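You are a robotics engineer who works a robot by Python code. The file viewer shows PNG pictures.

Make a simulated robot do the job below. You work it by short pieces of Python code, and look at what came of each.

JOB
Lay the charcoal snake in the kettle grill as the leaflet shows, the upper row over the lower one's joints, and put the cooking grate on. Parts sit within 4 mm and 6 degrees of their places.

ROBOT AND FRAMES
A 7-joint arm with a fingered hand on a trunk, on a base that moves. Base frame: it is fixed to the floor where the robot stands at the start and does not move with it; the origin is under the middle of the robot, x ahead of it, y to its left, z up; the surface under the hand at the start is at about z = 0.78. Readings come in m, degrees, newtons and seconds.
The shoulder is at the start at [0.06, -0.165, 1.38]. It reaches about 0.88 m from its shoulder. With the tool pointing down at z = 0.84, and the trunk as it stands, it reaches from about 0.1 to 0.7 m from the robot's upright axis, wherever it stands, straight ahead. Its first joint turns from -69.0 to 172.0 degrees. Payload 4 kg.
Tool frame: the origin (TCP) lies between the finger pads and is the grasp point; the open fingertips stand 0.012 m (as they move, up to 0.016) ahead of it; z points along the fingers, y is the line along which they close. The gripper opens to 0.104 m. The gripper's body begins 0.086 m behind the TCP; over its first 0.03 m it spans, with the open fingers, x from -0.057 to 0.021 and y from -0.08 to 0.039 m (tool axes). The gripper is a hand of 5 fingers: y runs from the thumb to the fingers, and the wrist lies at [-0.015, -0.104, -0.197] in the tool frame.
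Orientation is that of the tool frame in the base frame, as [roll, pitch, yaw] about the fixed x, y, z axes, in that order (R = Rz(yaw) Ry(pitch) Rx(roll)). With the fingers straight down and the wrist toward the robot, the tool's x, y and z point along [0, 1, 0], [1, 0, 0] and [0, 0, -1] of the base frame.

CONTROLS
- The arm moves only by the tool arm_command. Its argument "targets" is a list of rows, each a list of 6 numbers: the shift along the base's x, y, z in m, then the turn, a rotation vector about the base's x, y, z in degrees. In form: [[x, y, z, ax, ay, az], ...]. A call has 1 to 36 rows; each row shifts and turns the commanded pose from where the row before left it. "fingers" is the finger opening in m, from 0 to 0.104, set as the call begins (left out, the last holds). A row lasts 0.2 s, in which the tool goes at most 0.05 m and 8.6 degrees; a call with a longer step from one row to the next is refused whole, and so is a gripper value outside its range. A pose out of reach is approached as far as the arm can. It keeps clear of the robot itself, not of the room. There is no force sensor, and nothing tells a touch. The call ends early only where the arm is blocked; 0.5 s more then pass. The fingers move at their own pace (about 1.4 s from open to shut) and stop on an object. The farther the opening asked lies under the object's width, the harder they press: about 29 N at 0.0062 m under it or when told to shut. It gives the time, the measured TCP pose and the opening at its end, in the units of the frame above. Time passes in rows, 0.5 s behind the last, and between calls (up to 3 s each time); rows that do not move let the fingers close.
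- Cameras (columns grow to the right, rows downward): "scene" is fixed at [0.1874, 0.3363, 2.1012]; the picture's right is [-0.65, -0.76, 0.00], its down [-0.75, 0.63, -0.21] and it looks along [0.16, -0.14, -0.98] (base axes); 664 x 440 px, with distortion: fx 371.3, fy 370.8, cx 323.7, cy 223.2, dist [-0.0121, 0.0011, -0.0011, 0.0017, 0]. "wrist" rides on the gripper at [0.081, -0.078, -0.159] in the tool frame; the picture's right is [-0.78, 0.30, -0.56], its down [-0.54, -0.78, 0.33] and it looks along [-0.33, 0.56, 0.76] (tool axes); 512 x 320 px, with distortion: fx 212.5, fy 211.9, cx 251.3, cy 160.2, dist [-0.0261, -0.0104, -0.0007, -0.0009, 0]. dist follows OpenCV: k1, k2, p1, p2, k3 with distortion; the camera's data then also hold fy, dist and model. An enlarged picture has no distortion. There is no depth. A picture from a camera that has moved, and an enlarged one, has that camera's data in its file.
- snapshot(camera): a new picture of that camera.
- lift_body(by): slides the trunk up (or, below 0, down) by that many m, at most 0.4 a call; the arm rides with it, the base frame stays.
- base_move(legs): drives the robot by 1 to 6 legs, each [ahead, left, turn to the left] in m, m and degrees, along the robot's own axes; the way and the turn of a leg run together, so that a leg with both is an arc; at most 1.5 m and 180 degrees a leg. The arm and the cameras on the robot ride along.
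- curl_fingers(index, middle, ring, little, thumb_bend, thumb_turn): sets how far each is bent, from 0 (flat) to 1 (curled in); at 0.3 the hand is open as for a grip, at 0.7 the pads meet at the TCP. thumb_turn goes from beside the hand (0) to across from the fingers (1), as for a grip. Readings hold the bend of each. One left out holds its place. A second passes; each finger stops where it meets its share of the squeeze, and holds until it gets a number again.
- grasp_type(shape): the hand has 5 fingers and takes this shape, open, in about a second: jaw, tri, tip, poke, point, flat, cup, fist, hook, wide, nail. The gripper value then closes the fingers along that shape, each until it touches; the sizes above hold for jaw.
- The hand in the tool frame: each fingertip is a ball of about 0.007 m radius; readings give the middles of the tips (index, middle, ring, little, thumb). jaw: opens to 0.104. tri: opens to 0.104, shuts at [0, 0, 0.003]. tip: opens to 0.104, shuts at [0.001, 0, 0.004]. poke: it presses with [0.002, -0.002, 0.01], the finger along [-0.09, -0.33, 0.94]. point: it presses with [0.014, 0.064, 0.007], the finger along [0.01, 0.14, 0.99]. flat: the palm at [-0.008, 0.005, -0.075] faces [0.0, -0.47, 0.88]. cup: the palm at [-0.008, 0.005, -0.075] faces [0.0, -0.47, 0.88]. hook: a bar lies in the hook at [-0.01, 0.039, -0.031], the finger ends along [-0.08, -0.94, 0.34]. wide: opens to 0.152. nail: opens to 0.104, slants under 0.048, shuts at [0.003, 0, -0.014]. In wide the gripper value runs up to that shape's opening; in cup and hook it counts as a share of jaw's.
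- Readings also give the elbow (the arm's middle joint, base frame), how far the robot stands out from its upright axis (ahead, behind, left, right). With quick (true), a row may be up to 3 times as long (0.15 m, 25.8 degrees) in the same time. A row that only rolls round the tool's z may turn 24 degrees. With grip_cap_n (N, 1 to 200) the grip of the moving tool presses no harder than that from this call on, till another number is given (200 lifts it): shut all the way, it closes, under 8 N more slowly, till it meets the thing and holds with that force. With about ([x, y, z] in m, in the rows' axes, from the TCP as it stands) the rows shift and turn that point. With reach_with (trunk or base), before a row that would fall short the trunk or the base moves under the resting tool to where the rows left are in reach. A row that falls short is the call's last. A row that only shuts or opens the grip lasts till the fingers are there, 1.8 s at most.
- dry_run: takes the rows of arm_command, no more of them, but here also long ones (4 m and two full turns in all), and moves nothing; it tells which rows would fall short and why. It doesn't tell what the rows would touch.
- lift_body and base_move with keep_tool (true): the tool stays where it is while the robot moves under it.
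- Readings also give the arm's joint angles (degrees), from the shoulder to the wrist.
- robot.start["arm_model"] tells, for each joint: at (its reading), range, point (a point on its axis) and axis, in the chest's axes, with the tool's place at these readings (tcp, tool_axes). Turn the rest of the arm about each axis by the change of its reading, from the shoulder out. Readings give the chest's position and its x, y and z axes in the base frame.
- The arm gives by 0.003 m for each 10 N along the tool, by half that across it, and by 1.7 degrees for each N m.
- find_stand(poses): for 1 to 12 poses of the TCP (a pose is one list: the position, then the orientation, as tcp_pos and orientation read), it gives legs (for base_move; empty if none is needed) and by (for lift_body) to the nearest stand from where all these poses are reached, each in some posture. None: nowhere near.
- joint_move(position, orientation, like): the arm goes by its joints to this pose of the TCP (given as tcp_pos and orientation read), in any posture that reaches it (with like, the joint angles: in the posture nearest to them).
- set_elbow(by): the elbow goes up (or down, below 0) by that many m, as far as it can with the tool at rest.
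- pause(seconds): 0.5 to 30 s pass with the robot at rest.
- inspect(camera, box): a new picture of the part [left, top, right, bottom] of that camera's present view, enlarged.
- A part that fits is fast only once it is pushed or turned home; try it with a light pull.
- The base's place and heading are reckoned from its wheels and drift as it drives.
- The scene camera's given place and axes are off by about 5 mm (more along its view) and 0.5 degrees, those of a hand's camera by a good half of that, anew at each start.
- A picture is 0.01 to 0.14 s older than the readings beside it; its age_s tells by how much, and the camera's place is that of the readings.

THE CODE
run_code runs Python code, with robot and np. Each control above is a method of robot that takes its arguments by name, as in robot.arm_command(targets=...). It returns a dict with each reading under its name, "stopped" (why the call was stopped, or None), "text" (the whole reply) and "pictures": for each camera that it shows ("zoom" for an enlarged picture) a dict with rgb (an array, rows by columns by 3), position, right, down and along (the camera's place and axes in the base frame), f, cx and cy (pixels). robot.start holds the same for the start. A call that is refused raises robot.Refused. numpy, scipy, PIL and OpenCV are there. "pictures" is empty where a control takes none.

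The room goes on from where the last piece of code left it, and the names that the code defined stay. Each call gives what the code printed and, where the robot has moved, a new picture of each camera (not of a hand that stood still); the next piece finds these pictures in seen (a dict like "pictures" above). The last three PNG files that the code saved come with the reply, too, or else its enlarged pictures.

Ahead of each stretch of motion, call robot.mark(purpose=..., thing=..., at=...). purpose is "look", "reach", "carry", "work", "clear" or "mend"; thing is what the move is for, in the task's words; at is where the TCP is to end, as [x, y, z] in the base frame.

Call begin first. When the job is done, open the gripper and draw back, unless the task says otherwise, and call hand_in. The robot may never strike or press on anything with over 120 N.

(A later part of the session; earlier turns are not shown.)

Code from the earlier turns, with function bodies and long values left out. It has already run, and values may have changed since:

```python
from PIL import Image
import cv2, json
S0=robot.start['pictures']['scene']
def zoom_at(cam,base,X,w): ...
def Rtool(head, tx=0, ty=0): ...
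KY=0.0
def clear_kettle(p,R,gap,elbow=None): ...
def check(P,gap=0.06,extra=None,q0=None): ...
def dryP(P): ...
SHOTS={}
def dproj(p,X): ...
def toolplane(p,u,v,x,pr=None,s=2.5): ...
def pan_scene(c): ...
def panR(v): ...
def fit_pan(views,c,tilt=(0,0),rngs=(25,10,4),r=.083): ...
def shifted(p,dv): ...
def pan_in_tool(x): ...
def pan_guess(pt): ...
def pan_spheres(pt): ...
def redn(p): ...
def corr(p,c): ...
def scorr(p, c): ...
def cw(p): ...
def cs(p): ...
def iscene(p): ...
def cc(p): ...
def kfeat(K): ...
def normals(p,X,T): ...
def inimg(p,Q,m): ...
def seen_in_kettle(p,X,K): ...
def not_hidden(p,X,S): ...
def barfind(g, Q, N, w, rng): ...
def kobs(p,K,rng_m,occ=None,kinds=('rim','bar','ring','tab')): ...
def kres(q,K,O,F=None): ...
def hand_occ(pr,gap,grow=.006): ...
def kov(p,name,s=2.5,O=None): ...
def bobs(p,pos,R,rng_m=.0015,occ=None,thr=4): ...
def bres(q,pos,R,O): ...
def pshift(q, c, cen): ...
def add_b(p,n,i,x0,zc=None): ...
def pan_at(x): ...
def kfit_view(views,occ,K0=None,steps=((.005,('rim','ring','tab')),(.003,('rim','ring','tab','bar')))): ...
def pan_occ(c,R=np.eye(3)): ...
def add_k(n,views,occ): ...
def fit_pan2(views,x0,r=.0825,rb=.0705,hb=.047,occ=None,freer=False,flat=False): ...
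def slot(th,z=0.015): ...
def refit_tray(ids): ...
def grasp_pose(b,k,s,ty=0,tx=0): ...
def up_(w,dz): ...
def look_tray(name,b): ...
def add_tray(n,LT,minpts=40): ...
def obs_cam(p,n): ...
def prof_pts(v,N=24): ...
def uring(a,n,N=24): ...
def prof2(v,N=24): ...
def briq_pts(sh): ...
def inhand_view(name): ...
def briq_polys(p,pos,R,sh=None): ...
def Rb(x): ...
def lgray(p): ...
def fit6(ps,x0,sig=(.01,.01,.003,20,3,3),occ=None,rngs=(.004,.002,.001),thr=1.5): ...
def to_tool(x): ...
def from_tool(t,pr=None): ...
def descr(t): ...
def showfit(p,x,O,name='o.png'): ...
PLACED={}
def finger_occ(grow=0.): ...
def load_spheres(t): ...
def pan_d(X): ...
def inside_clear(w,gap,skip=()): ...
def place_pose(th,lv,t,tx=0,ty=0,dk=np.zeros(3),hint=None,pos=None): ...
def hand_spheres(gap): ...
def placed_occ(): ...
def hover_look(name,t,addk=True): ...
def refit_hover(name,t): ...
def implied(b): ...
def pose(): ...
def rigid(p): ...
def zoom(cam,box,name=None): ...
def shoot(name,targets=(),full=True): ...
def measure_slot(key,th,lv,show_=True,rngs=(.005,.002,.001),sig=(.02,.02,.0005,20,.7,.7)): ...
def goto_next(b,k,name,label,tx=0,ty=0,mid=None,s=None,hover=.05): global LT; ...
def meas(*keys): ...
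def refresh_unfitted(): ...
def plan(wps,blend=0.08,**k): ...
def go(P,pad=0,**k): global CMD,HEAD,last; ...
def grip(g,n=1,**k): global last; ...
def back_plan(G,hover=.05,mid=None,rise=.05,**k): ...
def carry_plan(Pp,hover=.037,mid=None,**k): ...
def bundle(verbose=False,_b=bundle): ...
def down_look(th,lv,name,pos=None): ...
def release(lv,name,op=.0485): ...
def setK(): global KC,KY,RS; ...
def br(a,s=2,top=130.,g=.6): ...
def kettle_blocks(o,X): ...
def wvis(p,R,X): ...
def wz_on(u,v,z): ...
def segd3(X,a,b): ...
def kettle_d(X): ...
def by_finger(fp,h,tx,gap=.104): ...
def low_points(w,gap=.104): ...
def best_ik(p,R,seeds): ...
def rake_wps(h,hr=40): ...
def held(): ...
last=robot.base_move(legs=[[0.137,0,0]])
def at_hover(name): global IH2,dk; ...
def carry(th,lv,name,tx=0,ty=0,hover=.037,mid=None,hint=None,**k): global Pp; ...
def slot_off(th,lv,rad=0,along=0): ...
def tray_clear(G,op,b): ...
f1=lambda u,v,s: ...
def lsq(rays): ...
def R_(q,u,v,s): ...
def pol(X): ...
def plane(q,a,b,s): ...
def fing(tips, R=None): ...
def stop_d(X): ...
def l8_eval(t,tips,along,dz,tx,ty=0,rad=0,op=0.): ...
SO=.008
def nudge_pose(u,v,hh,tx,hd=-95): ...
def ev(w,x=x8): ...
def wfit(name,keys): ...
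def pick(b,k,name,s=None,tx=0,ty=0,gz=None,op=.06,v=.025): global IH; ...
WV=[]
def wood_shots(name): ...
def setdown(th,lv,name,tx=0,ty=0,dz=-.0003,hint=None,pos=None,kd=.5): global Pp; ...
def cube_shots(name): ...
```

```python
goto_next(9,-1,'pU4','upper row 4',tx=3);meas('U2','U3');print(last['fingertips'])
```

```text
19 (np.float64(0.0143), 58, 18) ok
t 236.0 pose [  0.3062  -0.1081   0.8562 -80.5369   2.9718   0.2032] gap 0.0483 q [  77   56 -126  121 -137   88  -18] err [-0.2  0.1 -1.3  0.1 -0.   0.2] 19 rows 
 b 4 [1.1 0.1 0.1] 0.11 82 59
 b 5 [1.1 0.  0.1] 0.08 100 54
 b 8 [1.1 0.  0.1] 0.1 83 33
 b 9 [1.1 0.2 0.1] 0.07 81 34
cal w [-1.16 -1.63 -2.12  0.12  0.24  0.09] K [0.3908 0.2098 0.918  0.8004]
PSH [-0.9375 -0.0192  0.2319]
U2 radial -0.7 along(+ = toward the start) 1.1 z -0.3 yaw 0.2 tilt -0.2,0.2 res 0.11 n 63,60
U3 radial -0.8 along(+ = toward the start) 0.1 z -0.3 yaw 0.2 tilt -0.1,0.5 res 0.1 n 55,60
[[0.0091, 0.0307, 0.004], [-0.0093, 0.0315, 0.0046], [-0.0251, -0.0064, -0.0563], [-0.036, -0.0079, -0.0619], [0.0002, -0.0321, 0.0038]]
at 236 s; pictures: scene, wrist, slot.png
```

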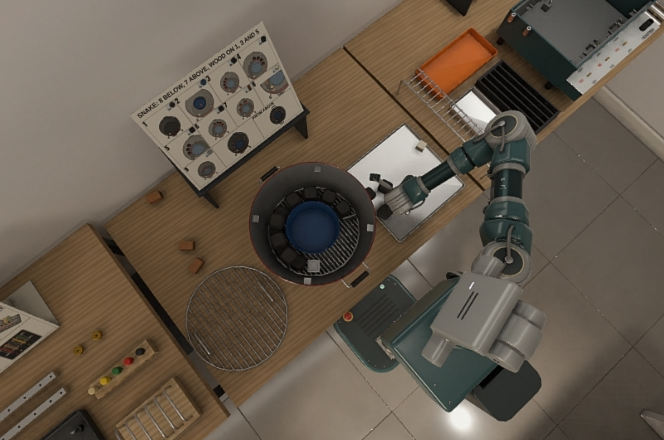

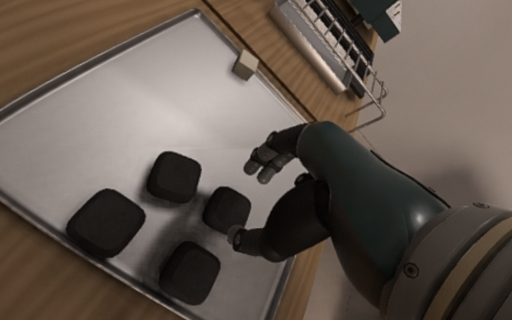

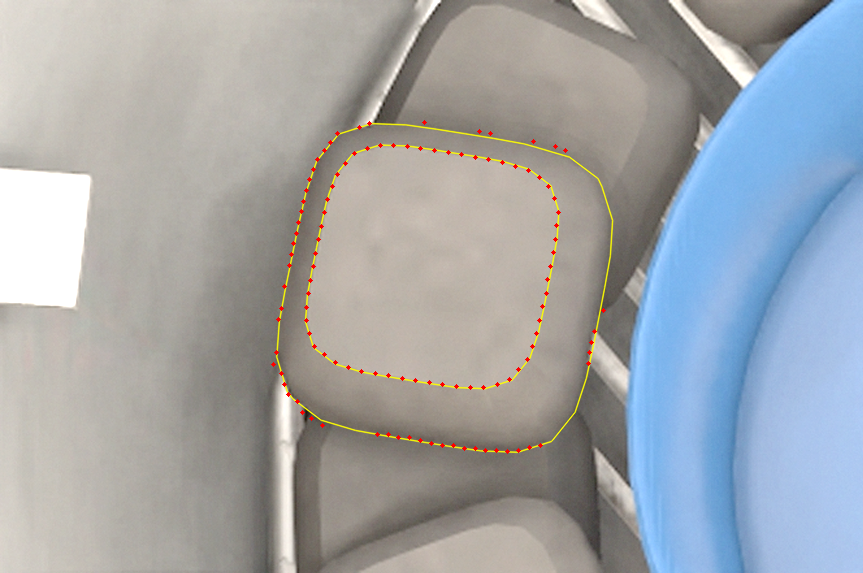

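```python
cube_shots('pU4')
if pick(9,-1,'pU4',tx=3,op=.057):
    print(carry(10,1,'U4',tx=3,hover=.037),last['fingertips'])
```

```text
(np.float64(0.0127), 58, 1) ok {8: 1.8, 9: 4.3}
t 237.2 pose [  0.3053  -0.1079   0.8054 -80.6025   2.9981   0.1718] gap 0.0548 q [  71   52 -126  113 -140   84  -16] err [-1.4  0.3 -1.5  0.1 -0.   0.2] 4 rows 
t 238.3 gap 0.0441 err [-1.2  0.3 -1.1  0.1  0.   0.1] tips [0.0091, 0.0302, 0.0039] [-0.0086, 0.0299, 0.0036] [0.0001, -0.0292, 0.0035] 
in tool mm [-6.5  2.1  4.6] yaw -0.8 tilt [ 0.4 -2.3] 0.03 57
18 (np.float64(0.0114), 58, 2) ok {'pan': np.float64(27.5), 'kettle': np.float64(23.3), 'U3': np.float64(-0.6)}
t 242.6 pose [  0.5121   0.2327   1.0058 -79.1916   3.3311  -0.003 ] gap 0.0433 q [  94   -2 -108   69  -97  103  -32] err [ 1.   0.   0.6 -0.1  0.3 -0. ] 18 rows 
was in tool mm [-6.5  2.1  4.6] yaw -0.8 tilt [ 0.4 -2.3]
now in tool mm [-6.7  1.4  4.5] yaw 0.3 tilt [-0.6 -2.2] 0.05 57
kettle offset mm [0.1 0.5 0.2] 0.07 68
cal w [-1.12 -1.63 -2.16  0.13  0.23  0.09] K [0.3908 0.2099 0.9181 0.8004]
in tool mm [-6.7  1.3  4.4] yaw 0.3 tilt [-0.6 -2.2] 0.04 kettle [0.1 0.4 0.1] 0.07 68
PSH [-0.1202 -0.1583  0.0724]
True [[0.0083, 0.0281, 0.0042], [-0.009, 0.0289, 0.0038], [-0.025, -0.0034, -0.0652], [-0.0371, -0.0051, -0.0711], [-0.0007, -0.0294, 0.0034]]
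at 243 s; pictures: scene, wrist, o.png
```

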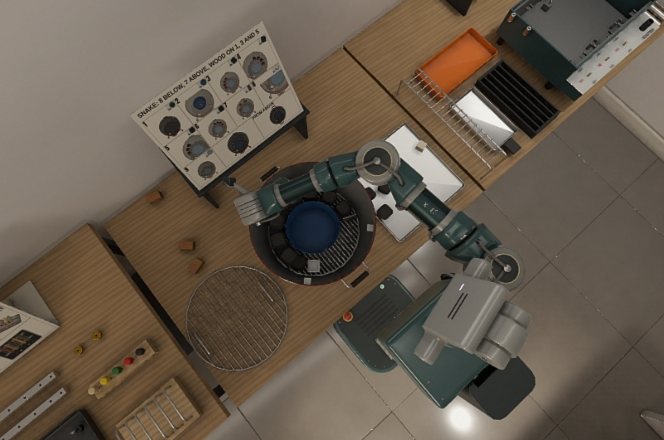

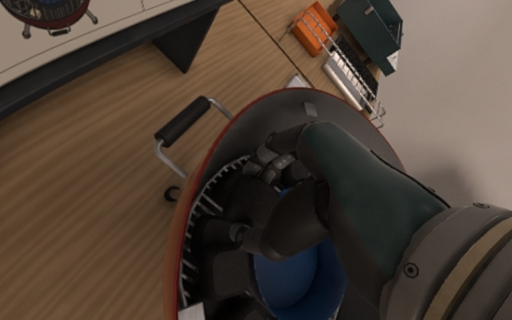

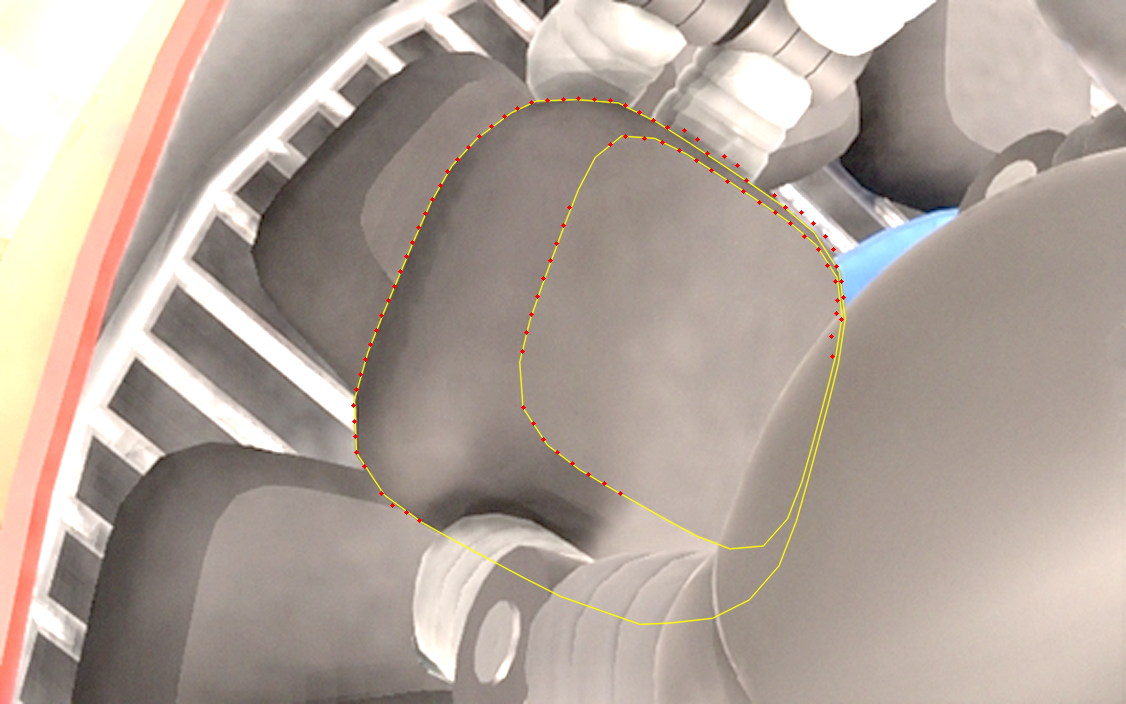

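```python
setdown(10,1,'U4',tx=2.5,pos=slot_off(10,1,.3,-.4),dz=-.0005);print(last['fingertips'],last['chest position'])
```

```text
delta [  0.3  -0.9 -37.7  -1.   -0.5   0. ] {'pan': 27.2, 'kettle': 23.5, 'L5': 7.7, 'U3': 0.9}
t 243.9 pose [  0.5127   0.2309   0.9677 -80.1926   2.7397  -0.3485] gap 0.0434 q [  84   -2 -103   65 -108  106  -32] err [ 1.2 -0.9  0.2 -0.1  0.2 -0.3] 5 rows 
by readings: radial, along, z [ 0.6 -1.5 -0.3]  by kettle in view [-0.  -1.2 -0. ] 0.06 92
down in tool mm [-6.4  1.1  4.3] yaw 0.1 tilt [-0.3 -2.3] 0.07 44
[[0.0083, 0.0281, 0.0042], [-0.009, 0.0289, 0.0038], [-0.025, -0.0034, -0.0652], [-0.0371, -0.0051, -0.0711], [-0.0007, -0.0294, 0.0034]] [-0.0492, 0.1728, 1.2848]
at 244 s; pictures: scene, wrist, o.png
```

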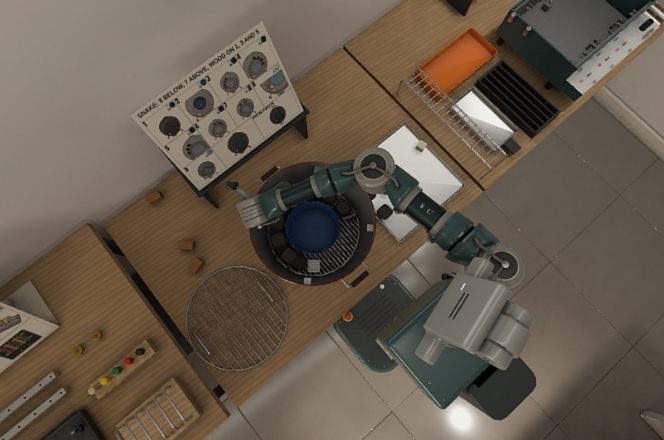

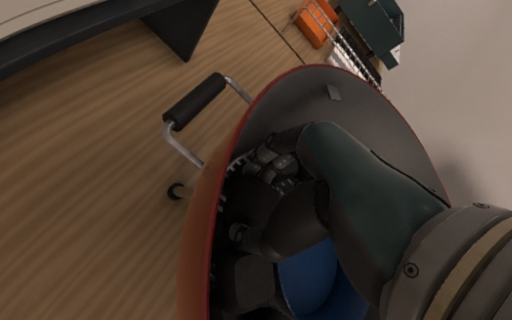

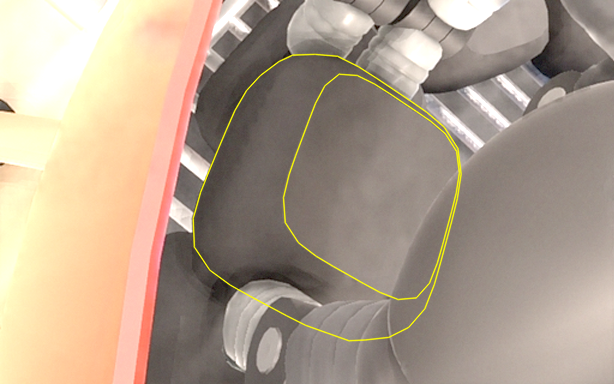

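```python
release(1,'U4',.0485)
PLACED['U4']=np.r_[slot(10,.04545),10+KY,0,0]
if goto_next(5,-2,'pU5','upper row 5'): meas('U3','U4');print(last['fingertips'])
```

```text
t 244.7 gap 0.0479 err [ 0.7 -0.5  0.4 -0.1  0.2 -0.2] tips [0.0078, 0.031, 0.002] [-0.0087, 0.03, 0.0041] [-0.0002, -0.0326, 0.0037] 
18 (np.float64(0.023), 10, 0) ok
t 248.4 pose [   0.3693   -0.1084    0.8568 -159.2081   -0.1376   -0.2519] gap 0.0487 q [  85   44 -125   86  -77   87   18] err [-0.1  1.2 -0.7 -0.2 -0.1 -0.3] 18 rows 
 b 4 [0.3 0.2 0.3] 0.07 53 31
 b 5 [ 0.4  0.3 -0. ] 0.07 80 29
 b 8 [0.6 0.1 0. ] 0.03 24 0
cal w [-1.12 -1.66 -2.18  0.13  0.23  0.09] K [0.3908 0.2099 0.9181 0.8005]
PSH [-0.2532 -0.2352  0.1748]
U3 radial -0.7 along(+ = toward the start) 0.1 z -0.3 yaw 0.3 tilt -0.1,0.6 res 0.1 n 55,60
U4 radial 0.9 along(+ = toward the start) -0.0 z -0.4 yaw -0.5 tilt 0.1,0.3 res 0.09 n 63,60
[[0.0078, 0.031, 0.002], [-0.0087, 0.03, 0.0041], [-0.0255, -0.0073, -0.0561], [-0.0359, -0.0083, -0.0618], [-0.0008, -0.0315, 0.0023]]
at 248 s; pictures: scene, wrist, slot.png
```

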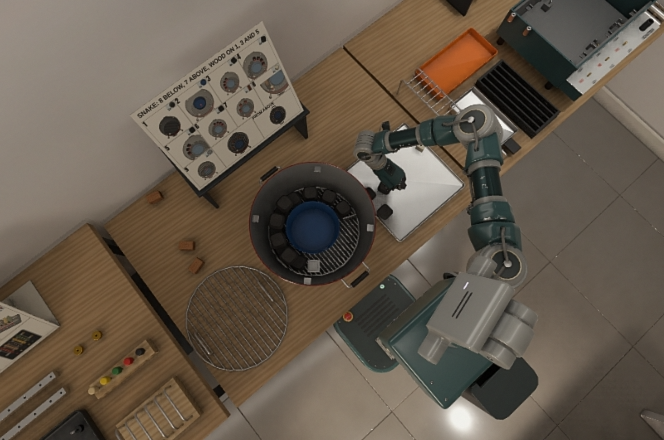

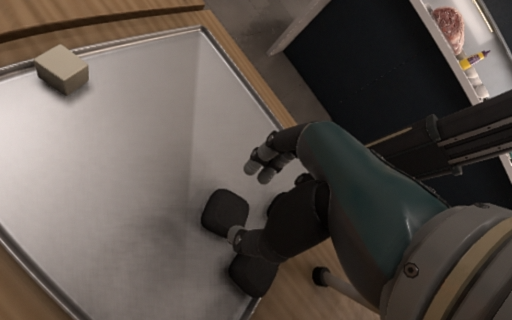

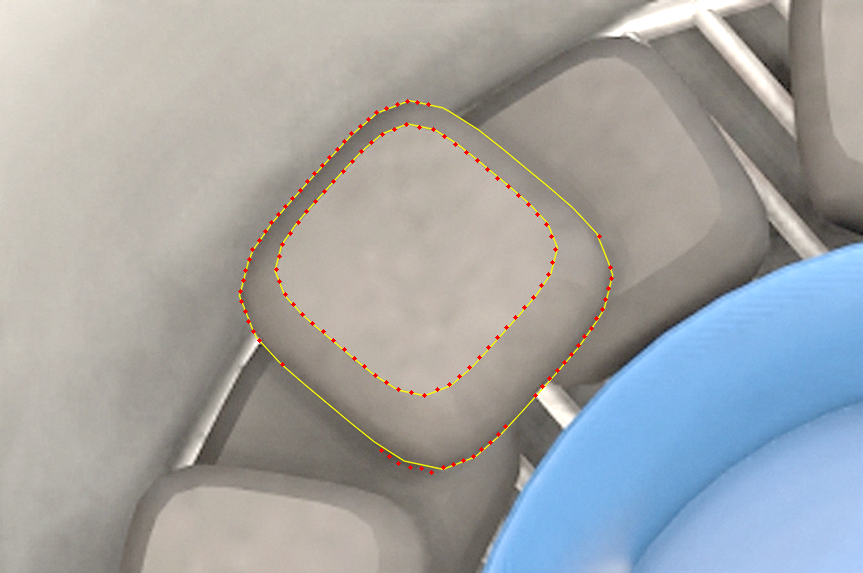

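```python
cube_shots('pU5')
if pick(5,-2,'pU5'):
    print(carry(-20,1,'U5',hover=.037),last['fingertips'])
```

```text
(np.float64(0.0362), 58, 1) ok {5: 5.9}
t 249.6 pose [   0.3694   -0.1097    0.8069 -159.2405   -0.0604   -0.2449] gap 0.0583 q [  78   39 -125   77  -79   82   15] err [-0.  -0.1 -0.  -0.2 -0.1 -0.2] 4 rows 
t 250.9 gap 0.0439 err [-0.3 -0.2  0.1 -0.2 -0.  -0.2] tips [0.0089, 0.0285, 0.0042] [-0.0089, 0.0293, 0.0037] [0.0, -0.0284, 0.0032] 
in tool mm [-8.6  1.5  5.7] yaw -0.6 tilt [0.1 0.2] 0.03 56
16 (np.float64(0.0197), 13, 15) ok {'pan': np.float64(30.2), 'kettle': np.float64(18.4), 'U4': np.float64(0.1)}
t 254.8 pose [   0.5093    0.1671    1.0055 -109.3181    0.0384   -0.0662] gap 0.0435 q [  95   -2 -121   61  -77  102  -13] err [ 0.9 -1.4 -0.7 -0.1  0.  -0.1] 16 rows 
was in tool mm [-8.6  1.5  5.7] yaw -0.6 tilt [0.1 0.2]
now in tool mm [-8.5  1.   5.7] yaw -0.1 tilt [-0.9  0.3] 0.04 54
kettle offset mm [ 0.6 -0.8  0.2] 0.07 70
cal w [-1.12 -1.64 -2.11  0.12  0.23  0.1 ] K [0.3908 0.2098 0.918  0.8004]
in tool mm [-8.5  1.   5.6] yaw -0.0 tilt [-0.9  0.3] 0.03 kettle [ 0.6 -0.7  0.2] 0.07 70
PSH [-0.5616  0.6134 -0.2375]
True [[0.0089, 0.0285, 0.0042], [-0.0089, 0.0293, 0.0037], [-0.0244, -0.0039, -0.0652], [-0.0367, -0.0063, -0.0712], [0.0, -0.0284, 0.0032]]
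at 255 s; pictures: scene, wrist, o.png
```

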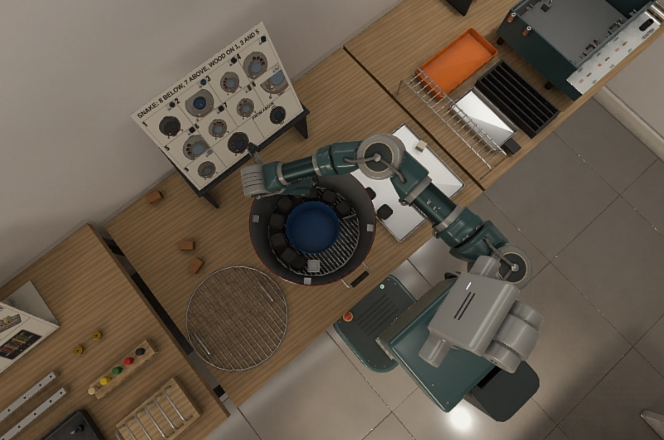

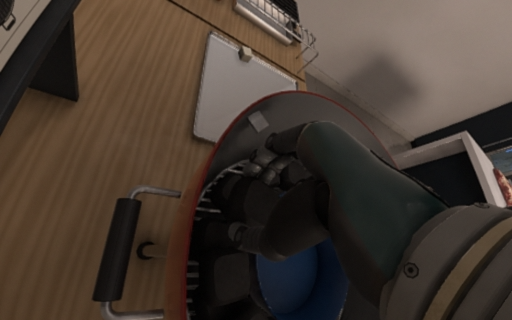

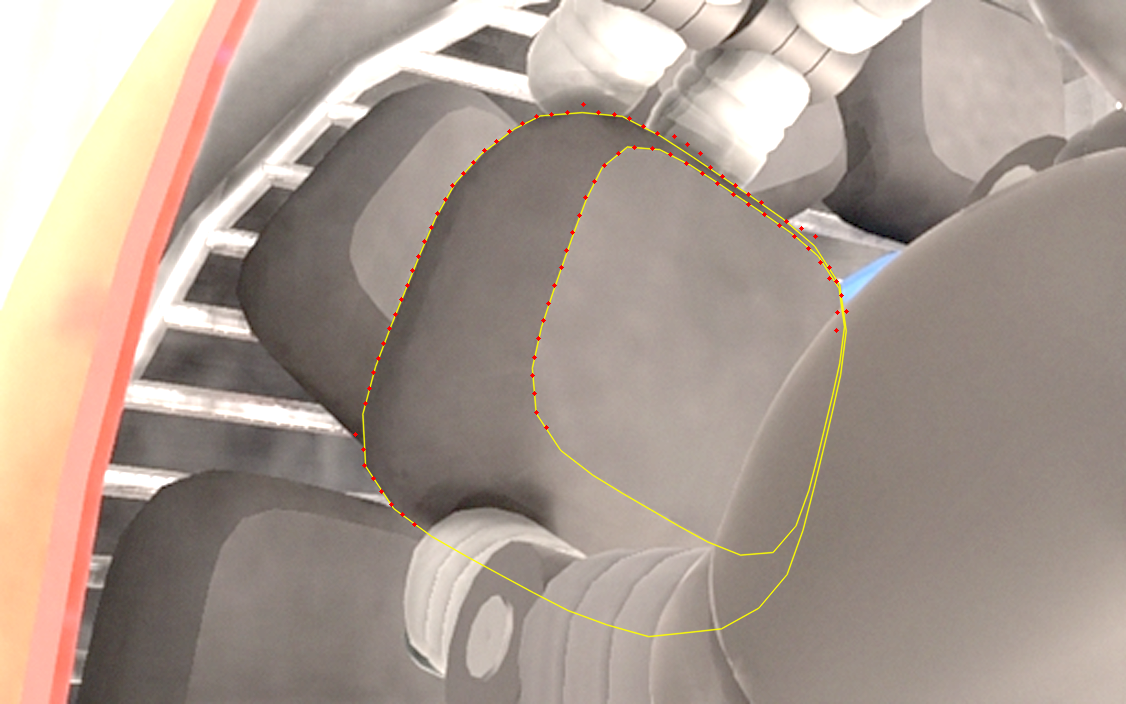

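```python
setdown(-20,1,'U5',pos=slot_off(-20,1,0,-.4),dz=-.0005);print(last['fingertips'],last['chest position'])
```

```text
delta [ -0.6  -0.7 -37.6  -0.5   0.    0. ] {'pan': 29.7, 'kettle': 18.6, 'U4': 1.3}
t 256.2 pose [   0.5076    0.1682    0.9685 -109.7788    0.1383   -0.2492] gap 0.0435 q [  88   -1 -116   57  -85  103  -13] err [-0.2  0.4 -0.1 -0.   0.1 -0.2] 5 rows 
by readings: radial, along, z [-0.6 -0.1 -0.5]  by kettle in view [-0.2 -0.6 -1.3] 0.08 98
down in tool mm [-8.5  0.9  5.6] yaw 0.1 tilt [-0.9  0.3] 0.07 42
[[0.0089, 0.0285, 0.0042], [-0.0089, 0.0293, 0.0037], [-0.0244, -0.0039, -0.0652], [-0.0367, -0.0063, -0.0712], [0.0, -0.0284, 0.0032]] [-0.0484, 0.1736, 1.3114]
at 256 s; pictures: scene, wrist, o.png
```

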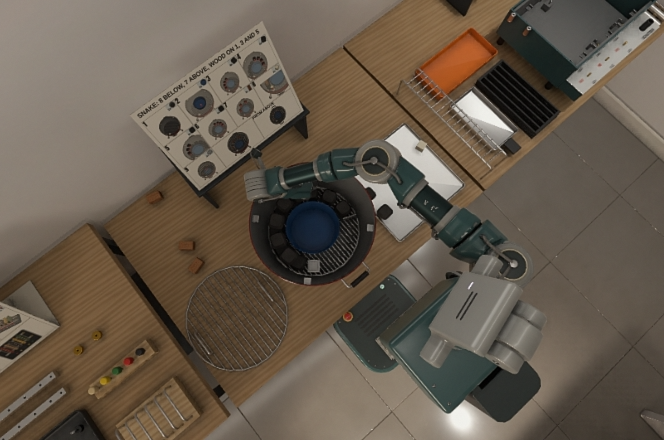

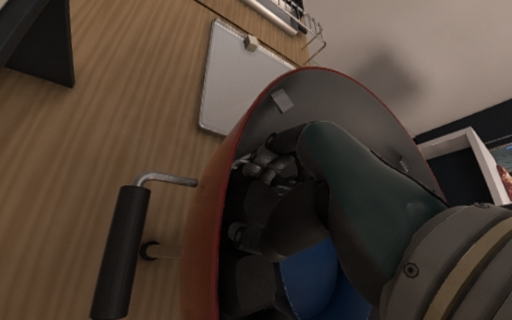

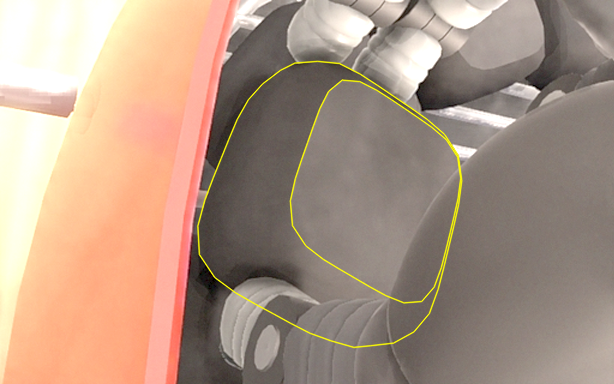

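```python
release(1,'U5',.0485)
PLACED['U5']=np.r_[slot(-20,.04545),-20+KY,0,0]
for b,ty in ((4,0),(4,-3),(8,-5),(8,-7)):
    G=grasp_pose(b,-2,SO,ty,0);P=back_plan(G,.05);P2=np.vstack([P,[up_(G,.02),G]]);print(b,ty,len(P),check(P2,.056),dryP(P2),tray_clear(G,.058,b),[round(float(clear_kettle(w[:3],Rtool(*w[3:]),.056)[0]),3) for w in P2[-12:]])
```

```text
t 256.9 gap 0.047 err [ 0.4  0.1  0.2 -0.1  0.1 -0.2] tips [0.0087, 0.031, 0.0039] [-0.0093, 0.0313, 0.0038] [-0.0004, -0.0326, 0.0028] 
4 0 16 (np.float64(0.0097), 55, 13) ok {4: np.float64(5.0)} [0.041, 0.039, 0.05, 0.067, 0.058, 0.031, 0.014, 0.011, 0.014, 0.015, 0.016, 0.019]
4 -3 16 (np.float64(0.0148), 14, 1) ok {4: np.float64(5.0)} [0.04, 0.039, 0.05, 0.066, 0.06, 0.034, 0.019, 0.016, 0.02, 0.023, 0.026, 0.028]
8 -5 16 (np.float64(0.0126), 58, 16) ok {8: np.float64(5.1)} [0.04, 0.039, 0.05, 0.066, 0.066, 0.046, 0.034, 0.024, 0.018, 0.013, 0.014, 0.017]
8 -7 16 (np.float64(0.0149), 14, 1) ok {8: np.float64(5.1)} [0.04, 0.039, 0.05, 0.066, 0.067, 0.047, 0.038, 0.028, 0.025, 0.02, 0.021, 0.024]
at 257 s; pictures: scene, wrist
```

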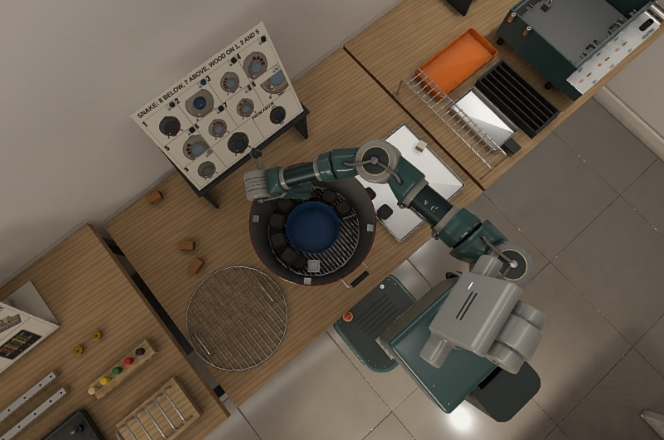

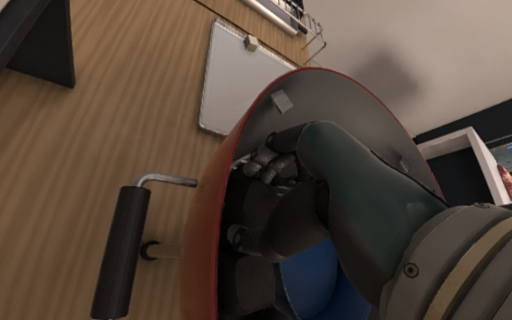

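```python
if goto_next(4,-2,'pU6','upper row 6',ty=-2,mid=[.40,-.08]): meas('U4','U5');print(last['fingertips'])
```

```text
16 (np.float64(0.0147), 55, 13) ok
t 260.3 pose [   0.3858   -0.0443    0.8558 -178.634    -0.0953   -1.9398] gap 0.0482 q [  79   37 -120   76  -66   82   29] err [ 1.8 -0.6 -1.6  0.1 -0.1  0.1] 16 rows 
 b 4 [-0.8 -0.1  0.1] 0.02 66 28
 b 8 [-1.  -0.2 -0. ] 0.01 46 20
cal w [-1.12 -1.58 -2.08  0.12  0.23  0.1 ] K [0.3908 0.2098 0.918  0.8004]
PSH [ 0.5278  0.1263 -0.1859]
U4 radial 0.9 along(+ = toward the start) -0.0 z -0.4 yaw -0.5 tilt 0.2,0.2 res 0.09 n 62,60
U5 radial 0.1 along(+ = toward the start) -0.4 z -0.2 yaw 0.1 tilt 0.2,0.2 res 0.08 n 45,55
[[0.0087, 0.031, 0.0039], [-0.0095, 0.0309, 0.0038], [-0.0257, -0.0074, -0.056], [-0.0354, -0.0075, -0.0623], [-0.0004, -0.0326, 0.0028]]
at 260 s; pictures: scene, wrist, slot.png
```

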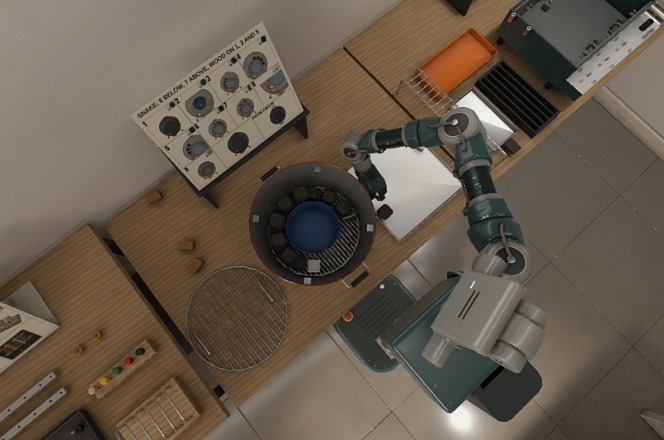

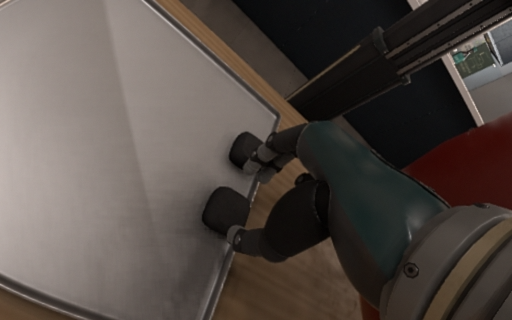

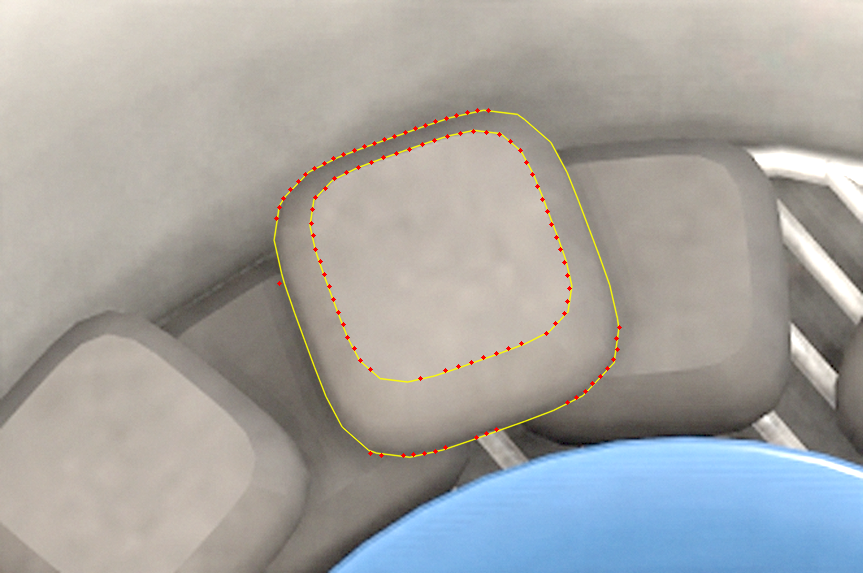

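```python
if pick(4,-2,'pU6',ty=-2):
    print(carry(-50,1,'U6',ty=-2,hover=.037,mid=[.40,-.085]),last['fingertips'])
```

```text
(np.float64(0.0206), 55, 0) ok {4: 5.9}
t 261.5 pose [   0.3843   -0.0444    0.8063 -178.6497    0.0128   -2.0994] gap 0.0591 q [  74   34 -120   69  -67   80   26] err [ 0.4 -0.6 -0.6  0.1  0.  -0.1] 4 rows 
t 262.8 gap 0.0435 err [ 0.1 -0.9 -0.7  0.1 -0.   0. ] tips [0.0094, 0.0289, 0.0039] [-0.0087, 0.0289, 0.0045] [0.0004, -0.0296, 0.0027] 
in tool mm [-8.8  0.6  5.7] yaw -1.3 tilt [-1.7  0. ] 0.03 53
15 (np.float64(0.0209), 55, 3) ok {'pan': np.float64(32.0), 'kettle': np.float64(20.6), 'U5': np.float64(0.6)}
t 266.0 pose [   0.4693    0.1149    1.0043 -138.7164    0.0416   -2.0211] gap 0.043 q [  96   10 -120   68  -64  102   10] err [-2.3  0.5 -1.5 -0.2  0.  -0. ] 15 rows 
was in tool mm [-8.8  0.6  5.7] yaw -1.3 tilt [-1.7  0. ]
now in tool mm [-8.9  0.2  5.9] yaw -0.8 tilt [-3.3  0.4] 0.03 47
kettle offset mm [-0.5 -0.3 -1.7] 0.11 68
cal w [-1.12 -1.58 -2.07  0.12  0.23  0.1 ] K [0.3908 0.2098 0.9179 0.8004]
in tool mm [-9.   0.2  6. ] yaw -0.8 tilt [-3.3  0.4] 0.03 kettle [-0.4 -0.3 -1.6] 0.1 68
PSH [-0.1659 -0.0941  0.7796]
True [[0.0094, 0.0289, 0.0039], [-0.0087, 0.0289, 0.0045], [-0.0252, -0.0047, -0.065], [-0.0368, -0.0052, -0.0714], [-0.0015, -0.0296, 0.0028]]
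at 266 s; pictures: scene, wrist, o.png
```

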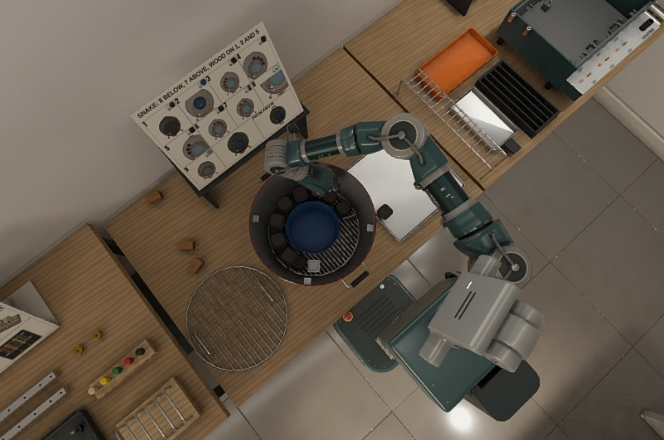

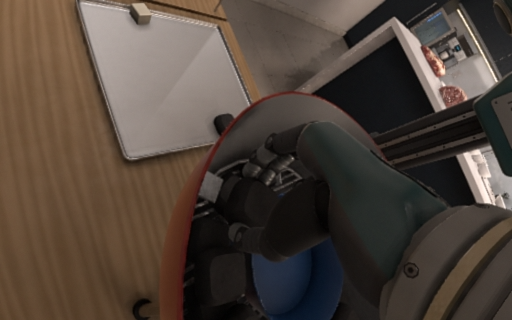

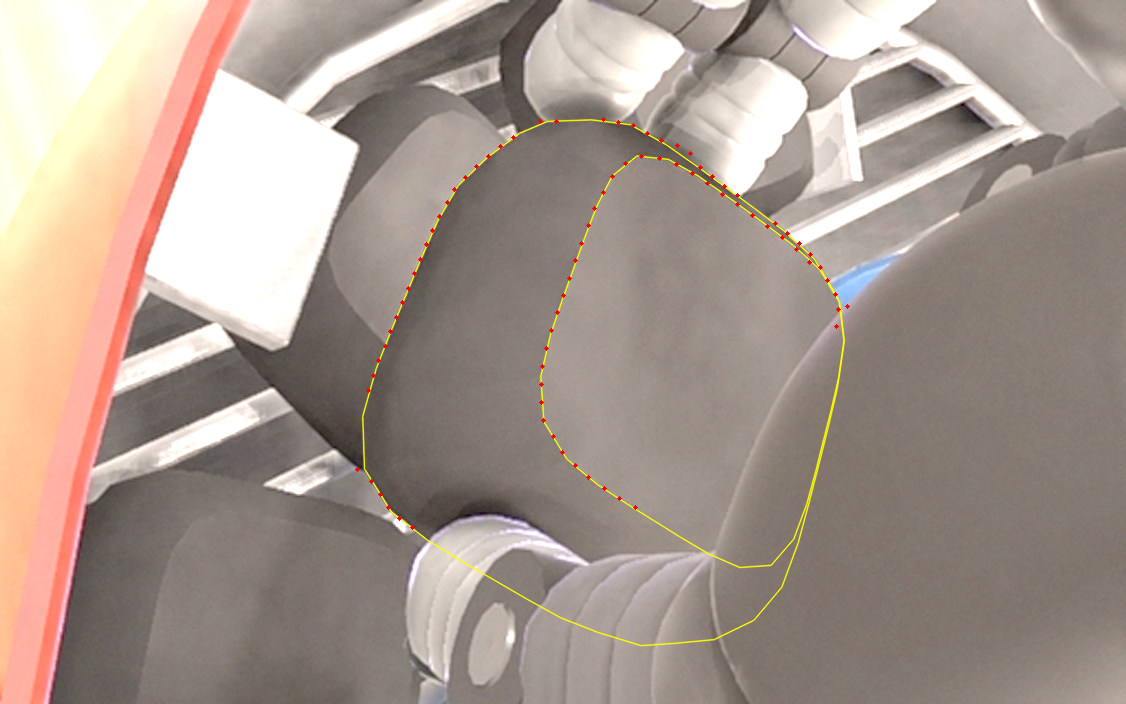

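```python
setdown(-50,1,'U6',ty=-3.3,pos=slot_off(-50,1,0,-.3),dz=-.0005);print(last['fingertips'],last['chest position'])
```

```text
delta [  0.6  -1.1 -37.5  -0.5   0.   -1.3] {'pan': 32.7, 'kettle': 17.5, 'U5': 2.1}
t 267.5 pose [   0.4728    0.1147    0.968  -139.1603    0.006    -2.9851] gap 0.043 q [  92    9 -121   64  -66  100    8] err [ 0.6  1.4 -0.4 -0.1  0.   0.3] 5 rows 
by readings: radial, along, z [ 0.3  1.2 -1. ]  by kettle in view [ 0.9 -0.4 -1.5] 0.11 88
down in tool mm [-9.2  0.6  6.6] yaw -0.7 tilt [-3.5  0.1] 0.05 25
[[0.0094, 0.0289, 0.0039], [-0.0087, 0.0289, 0.0045], [-0.0252, -0.0047, -0.065], [-0.0368, -0.0052, -0.0714], [-0.0015, -0.0296, 0.0028]] [-0.0489, 0.1719, 1.3052]
at 267 s; pictures: scene, wrist, o.png
```

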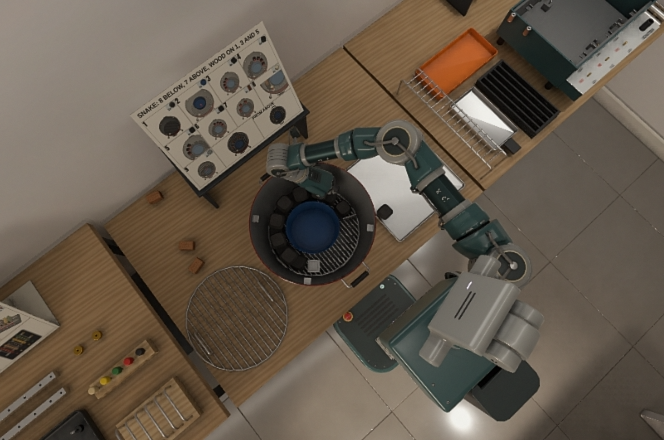

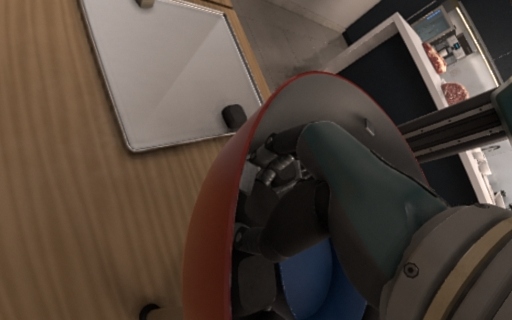

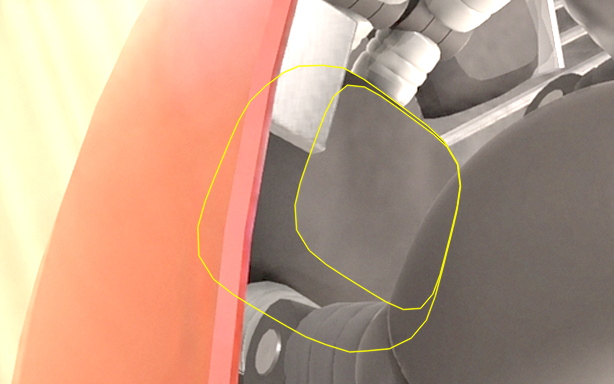

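```python
release(1,'U6',.0485)
PLACED['U6']=np.r_[slot(-50,.04545),-50+KY,0,0]
if goto_next(8,-2,'pU7','upper row 7',ty=-6,mid=[.36,-.08]): meas('U5','U6');print(last['fingertips'])
```

```text
t 268.3 gap 0.0463 err [ 0.9  0.8 -0.1 -0.1  0.   0.3] tips [0.0081, 0.0297, 0.004] [-0.0093, 0.0316, 0.0043] [-0.0008, -0.0317, 0.0039] 
15 (np.float64(0.0166), 58, 14) ok
t 271.4 pose [   0.2987   -0.047     0.856  -176.4788   -0.2435   -5.9242] gap 0.048 q [  83   48 -125   96  -69   75   34] err [ 0.5  0.2 -1.4  0.2 -0.2  0.1] 15 rows 
 b 8 [-0.5 -0.6  0.1] 0.04 70 23
cal w [-1.17 -1.5  -1.96  0.13  0.22  0.09] K [0.3908 0.2098 0.9178 0.8002]
PSH [0.3452 0.4055 0.0167]
U5 radial 0.1 along(+ = toward the start) -0.4 z -0.2 yaw 0.1 tilt 0.3,0.2 res 0.09 n 46,58
U6 radial 1.9 along(+ = toward the start) 0.0 z -0.1 yaw -0.3 tilt -0.6,-0.1 res 0.08 n 61,44
[[0.0093, 0.031, 0.004], [-0.0088, 0.032, 0.0051], [-0.0249, -0.0073, -0.0569], [-0.0357, -0.0093, -0.0623], [0.0006, -0.033, 0.0031]]
at 271 s; pictures: scene, wrist, slot.png
```

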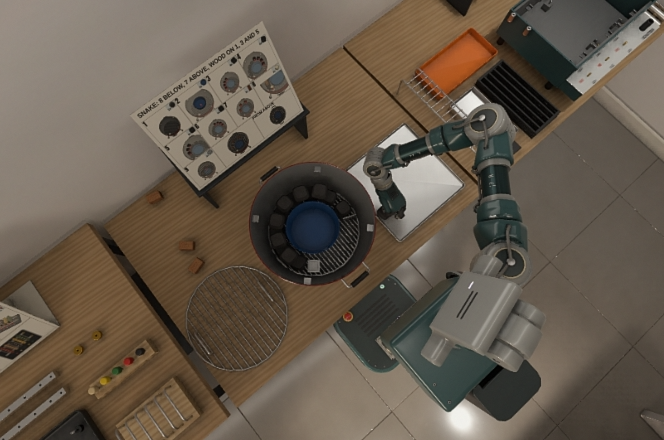

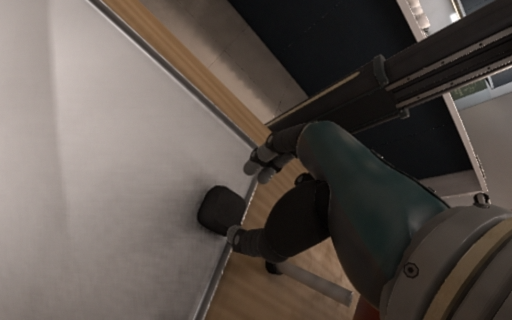

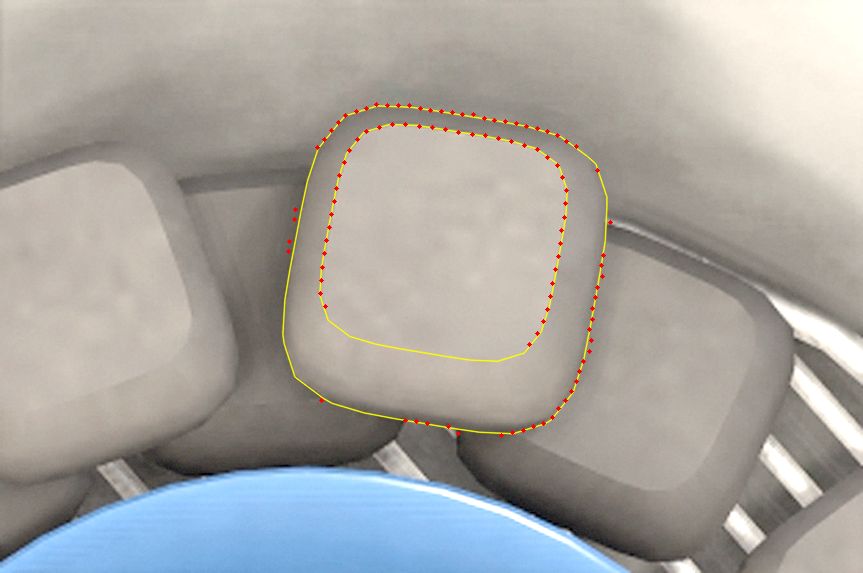

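```python
if pick(8,-2,'pU7',ty=-6):
    print(carry(-80,1,'U7',ty=-6,hover=.037,mid=[.33,-.085]),last['fingertips'])
```

```text
(np.float64(0.0159), 58, 1) ok {8: 5.9}
t 272.6 pose [   0.2989   -0.0477    0.8046 -176.4486   -0.142    -5.9355] gap 0.0587 q [  76   44 -125   89  -70   71   30] err [ 1.  -0.4 -2.1  0.2 -0.1  0.1] 4 rows 
t 273.9 gap 0.0414 err [ 0.8 -0.4 -1.9  0.1 -0.   0.1] tips [0.0088, 0.0268, 0.0041] [-0.0092, 0.0287, 0.0035] [-0.0004, -0.031, 0.0031] 
in tool mm [-8.7 -0.4  4.9] yaw -1.1 tilt [-6.   0.2] 0.03 53
14 (np.float64(0.0172), 58, 1) ok {'pan': np.float64(32.7), 'kettle': np.float64(20.6), 'U6': np.float64(1.8)}
t 277.1 pose [   0.4098    0.0855    1.0038 -168.7216   -0.1197   -5.8653] gap 0.0412 q [  94   27 -114   83  -56   94   36] err [-2.2 -0.9 -0.4 -0.  -0.1  0.1] 14 rows 
was in tool mm [-8.7 -0.4  4.9] yaw -1.1 tilt [-6.   0.2]
now in tool mm [-8.8 -0.7  5.3] yaw -1.5 tilt [-6.3 -0.2] 0.03 54
kettle offset mm [-2.1 -0.9  1. ] 0.18 57
cal w [-1.21 -1.42 -1.9   0.13  0.23  0.1 ] K [0.3907 0.2098 0.9177 0.8001]
in tool mm [-8.8 -0.7  5.5] yaw -1.5 tilt [-6.4 -0.3] 0.03 kettle [-1.9 -0.9  1. ] 0.17 57
PSH [ 0.6509  0.3895 -0.6182]
True [[0.0088, 0.0268, 0.0041], [-0.0089, 0.0267, 0.0037], [-0.0251, -0.0046, -0.0661], [-0.0365, -0.0052, -0.0715], [-0.0004, -0.031, 0.0031]]
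at 277 s; pictures: scene, wrist, o.png
```

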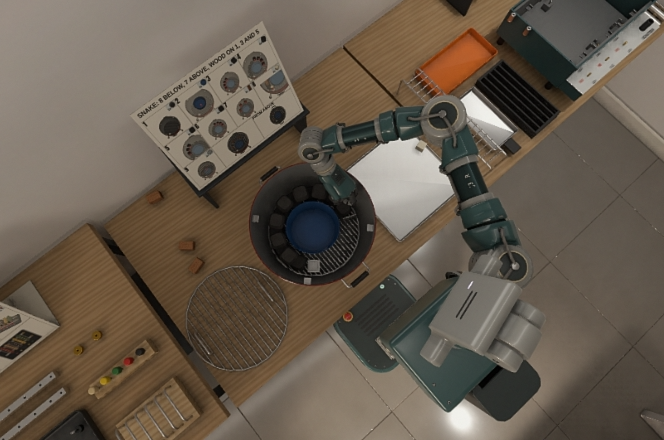

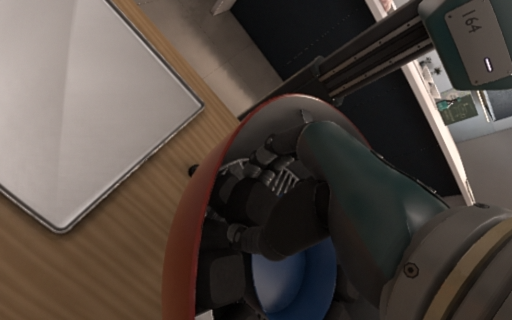

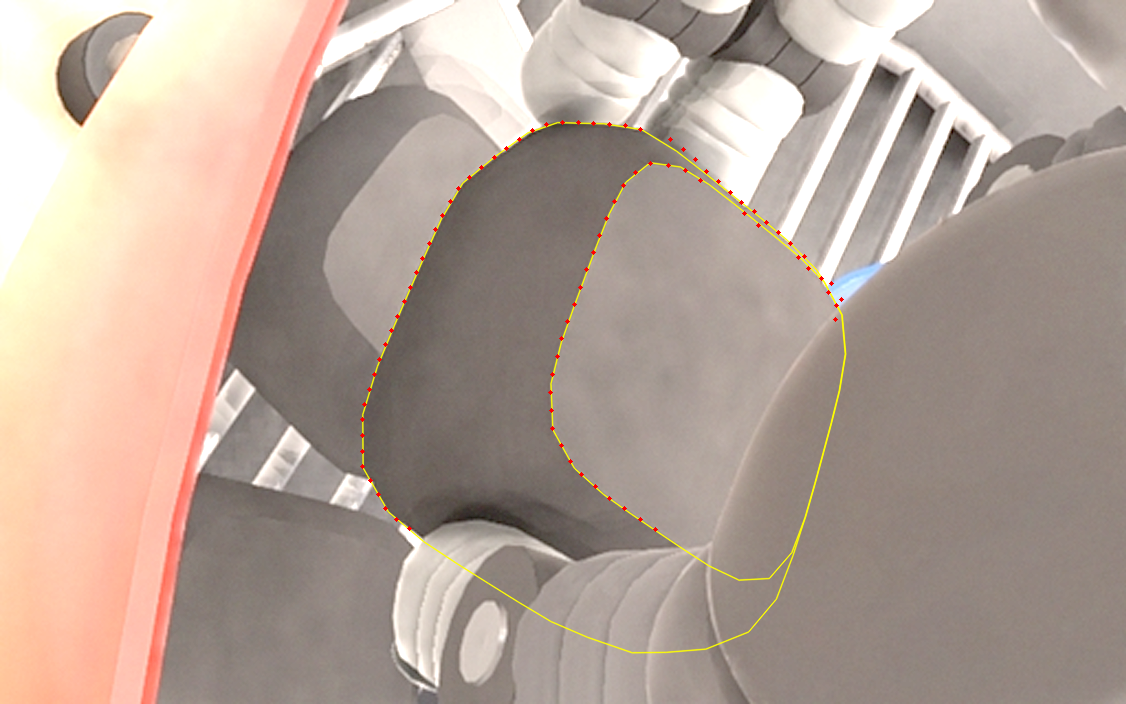

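```python
setdown(-80,1,'U7',ty=-6.3,pos=slot_off(-80,1,-.7,-.2),dz=-.0003);print(last['fingertips'],last['chest position'])
```

```text
delta [ -0.4   0.4 -36.8   0.4   0.   -0.3] {'pan': 32.4, 'kettle': 21.0, 'U6': 2.3}
t 278.3 pose [   0.4111    0.0856    0.9677 -168.2439    0.0886   -6.2138] gap 0.0417 q [  90   26 -115   80  -58   91   34] err [-0.5 -1.2  0.3  0.1  0.1  0.1] 5 rows 
by readings: radial, along, z [ 1.1 -1.3  0. ]  by kettle in view [ 0.5 -2.  -0.4] 0.24 76
down in tool mm [-9.3 -0.2  5.7] yaw -1.3 tilt [-6.3  0.2] 0.03 22
[[0.0088, 0.0268, 0.0041], [-0.0089, 0.0267, 0.0037], [-0.025, -0.0046, -0.0656], [-0.0365, -0.0052, -0.0715], [-0.0003, -0.03, 0.0022]] [-0.0483, 0.1712, 1.3067]
at 278 s; pictures: scene, wrist, o.png
```

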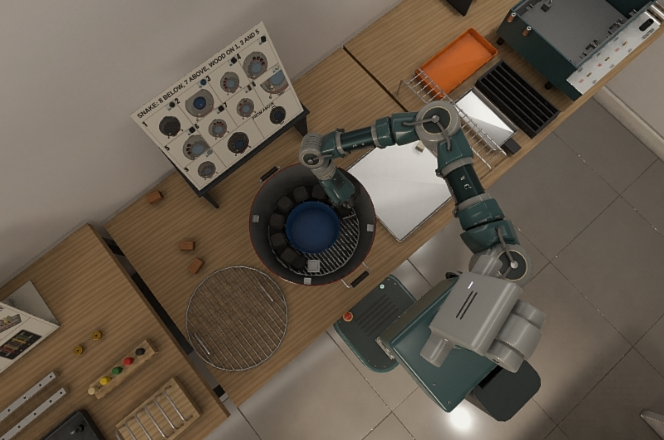

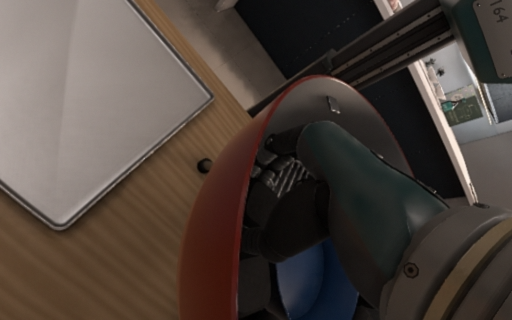

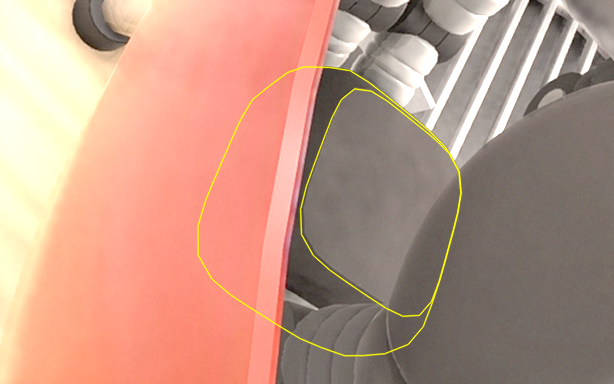

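```python
release(1,'U7',.0485)
PLACED['U7']=np.r_[slot(-80,.04545),-80+KY,0,0]
WS={k:zoom_at('scene',S0,np.array(X),40) for k,X in dict(w0=[.576,.596,.795],w1=[.66,.58,.795],w2=[.88,.565,.795]).items()}
rows_=[]
for k in WS:
    ims=[cv2.resize(br(WS[k]['rgb'],1,180.,.8),(400,265))]
    for n in WV:
        if k in SHOTS[n]['z']: ims.append(cv2.resize(br(SHOTS[n]['z'][k]['rgb'],1,150.,.8),(424,265)))
    print(k,[n for n in WV if k in SHOTS[n]['z']])
    im=np.hstack(ims[:4]);rows_.append(np.pad(im,((0,0),(0,1672-im.shape[1]),(0,0))))
Image.fromarray(np.vstack(rows_)).save('a.png')
```

```text
t 279.4 gap 0.0475 err [ 0.4 -1.8  1.5  0.1  0.1  0. ] tips [0.0093, 0.0314, 0.0043] [-0.008, 0.0309, 0.0041] [0.0, -0.0331, 0.0027] 
w0 ['hU1w', 'dU1w', 'hU2w', 'dU2w']
w1 ['hU1w', 'dU1w', 'hU2w', 'dU2w']
w2 ['hU1w', 'dU1w']
at 279 s; pictures: scene, wrist, a.png
```

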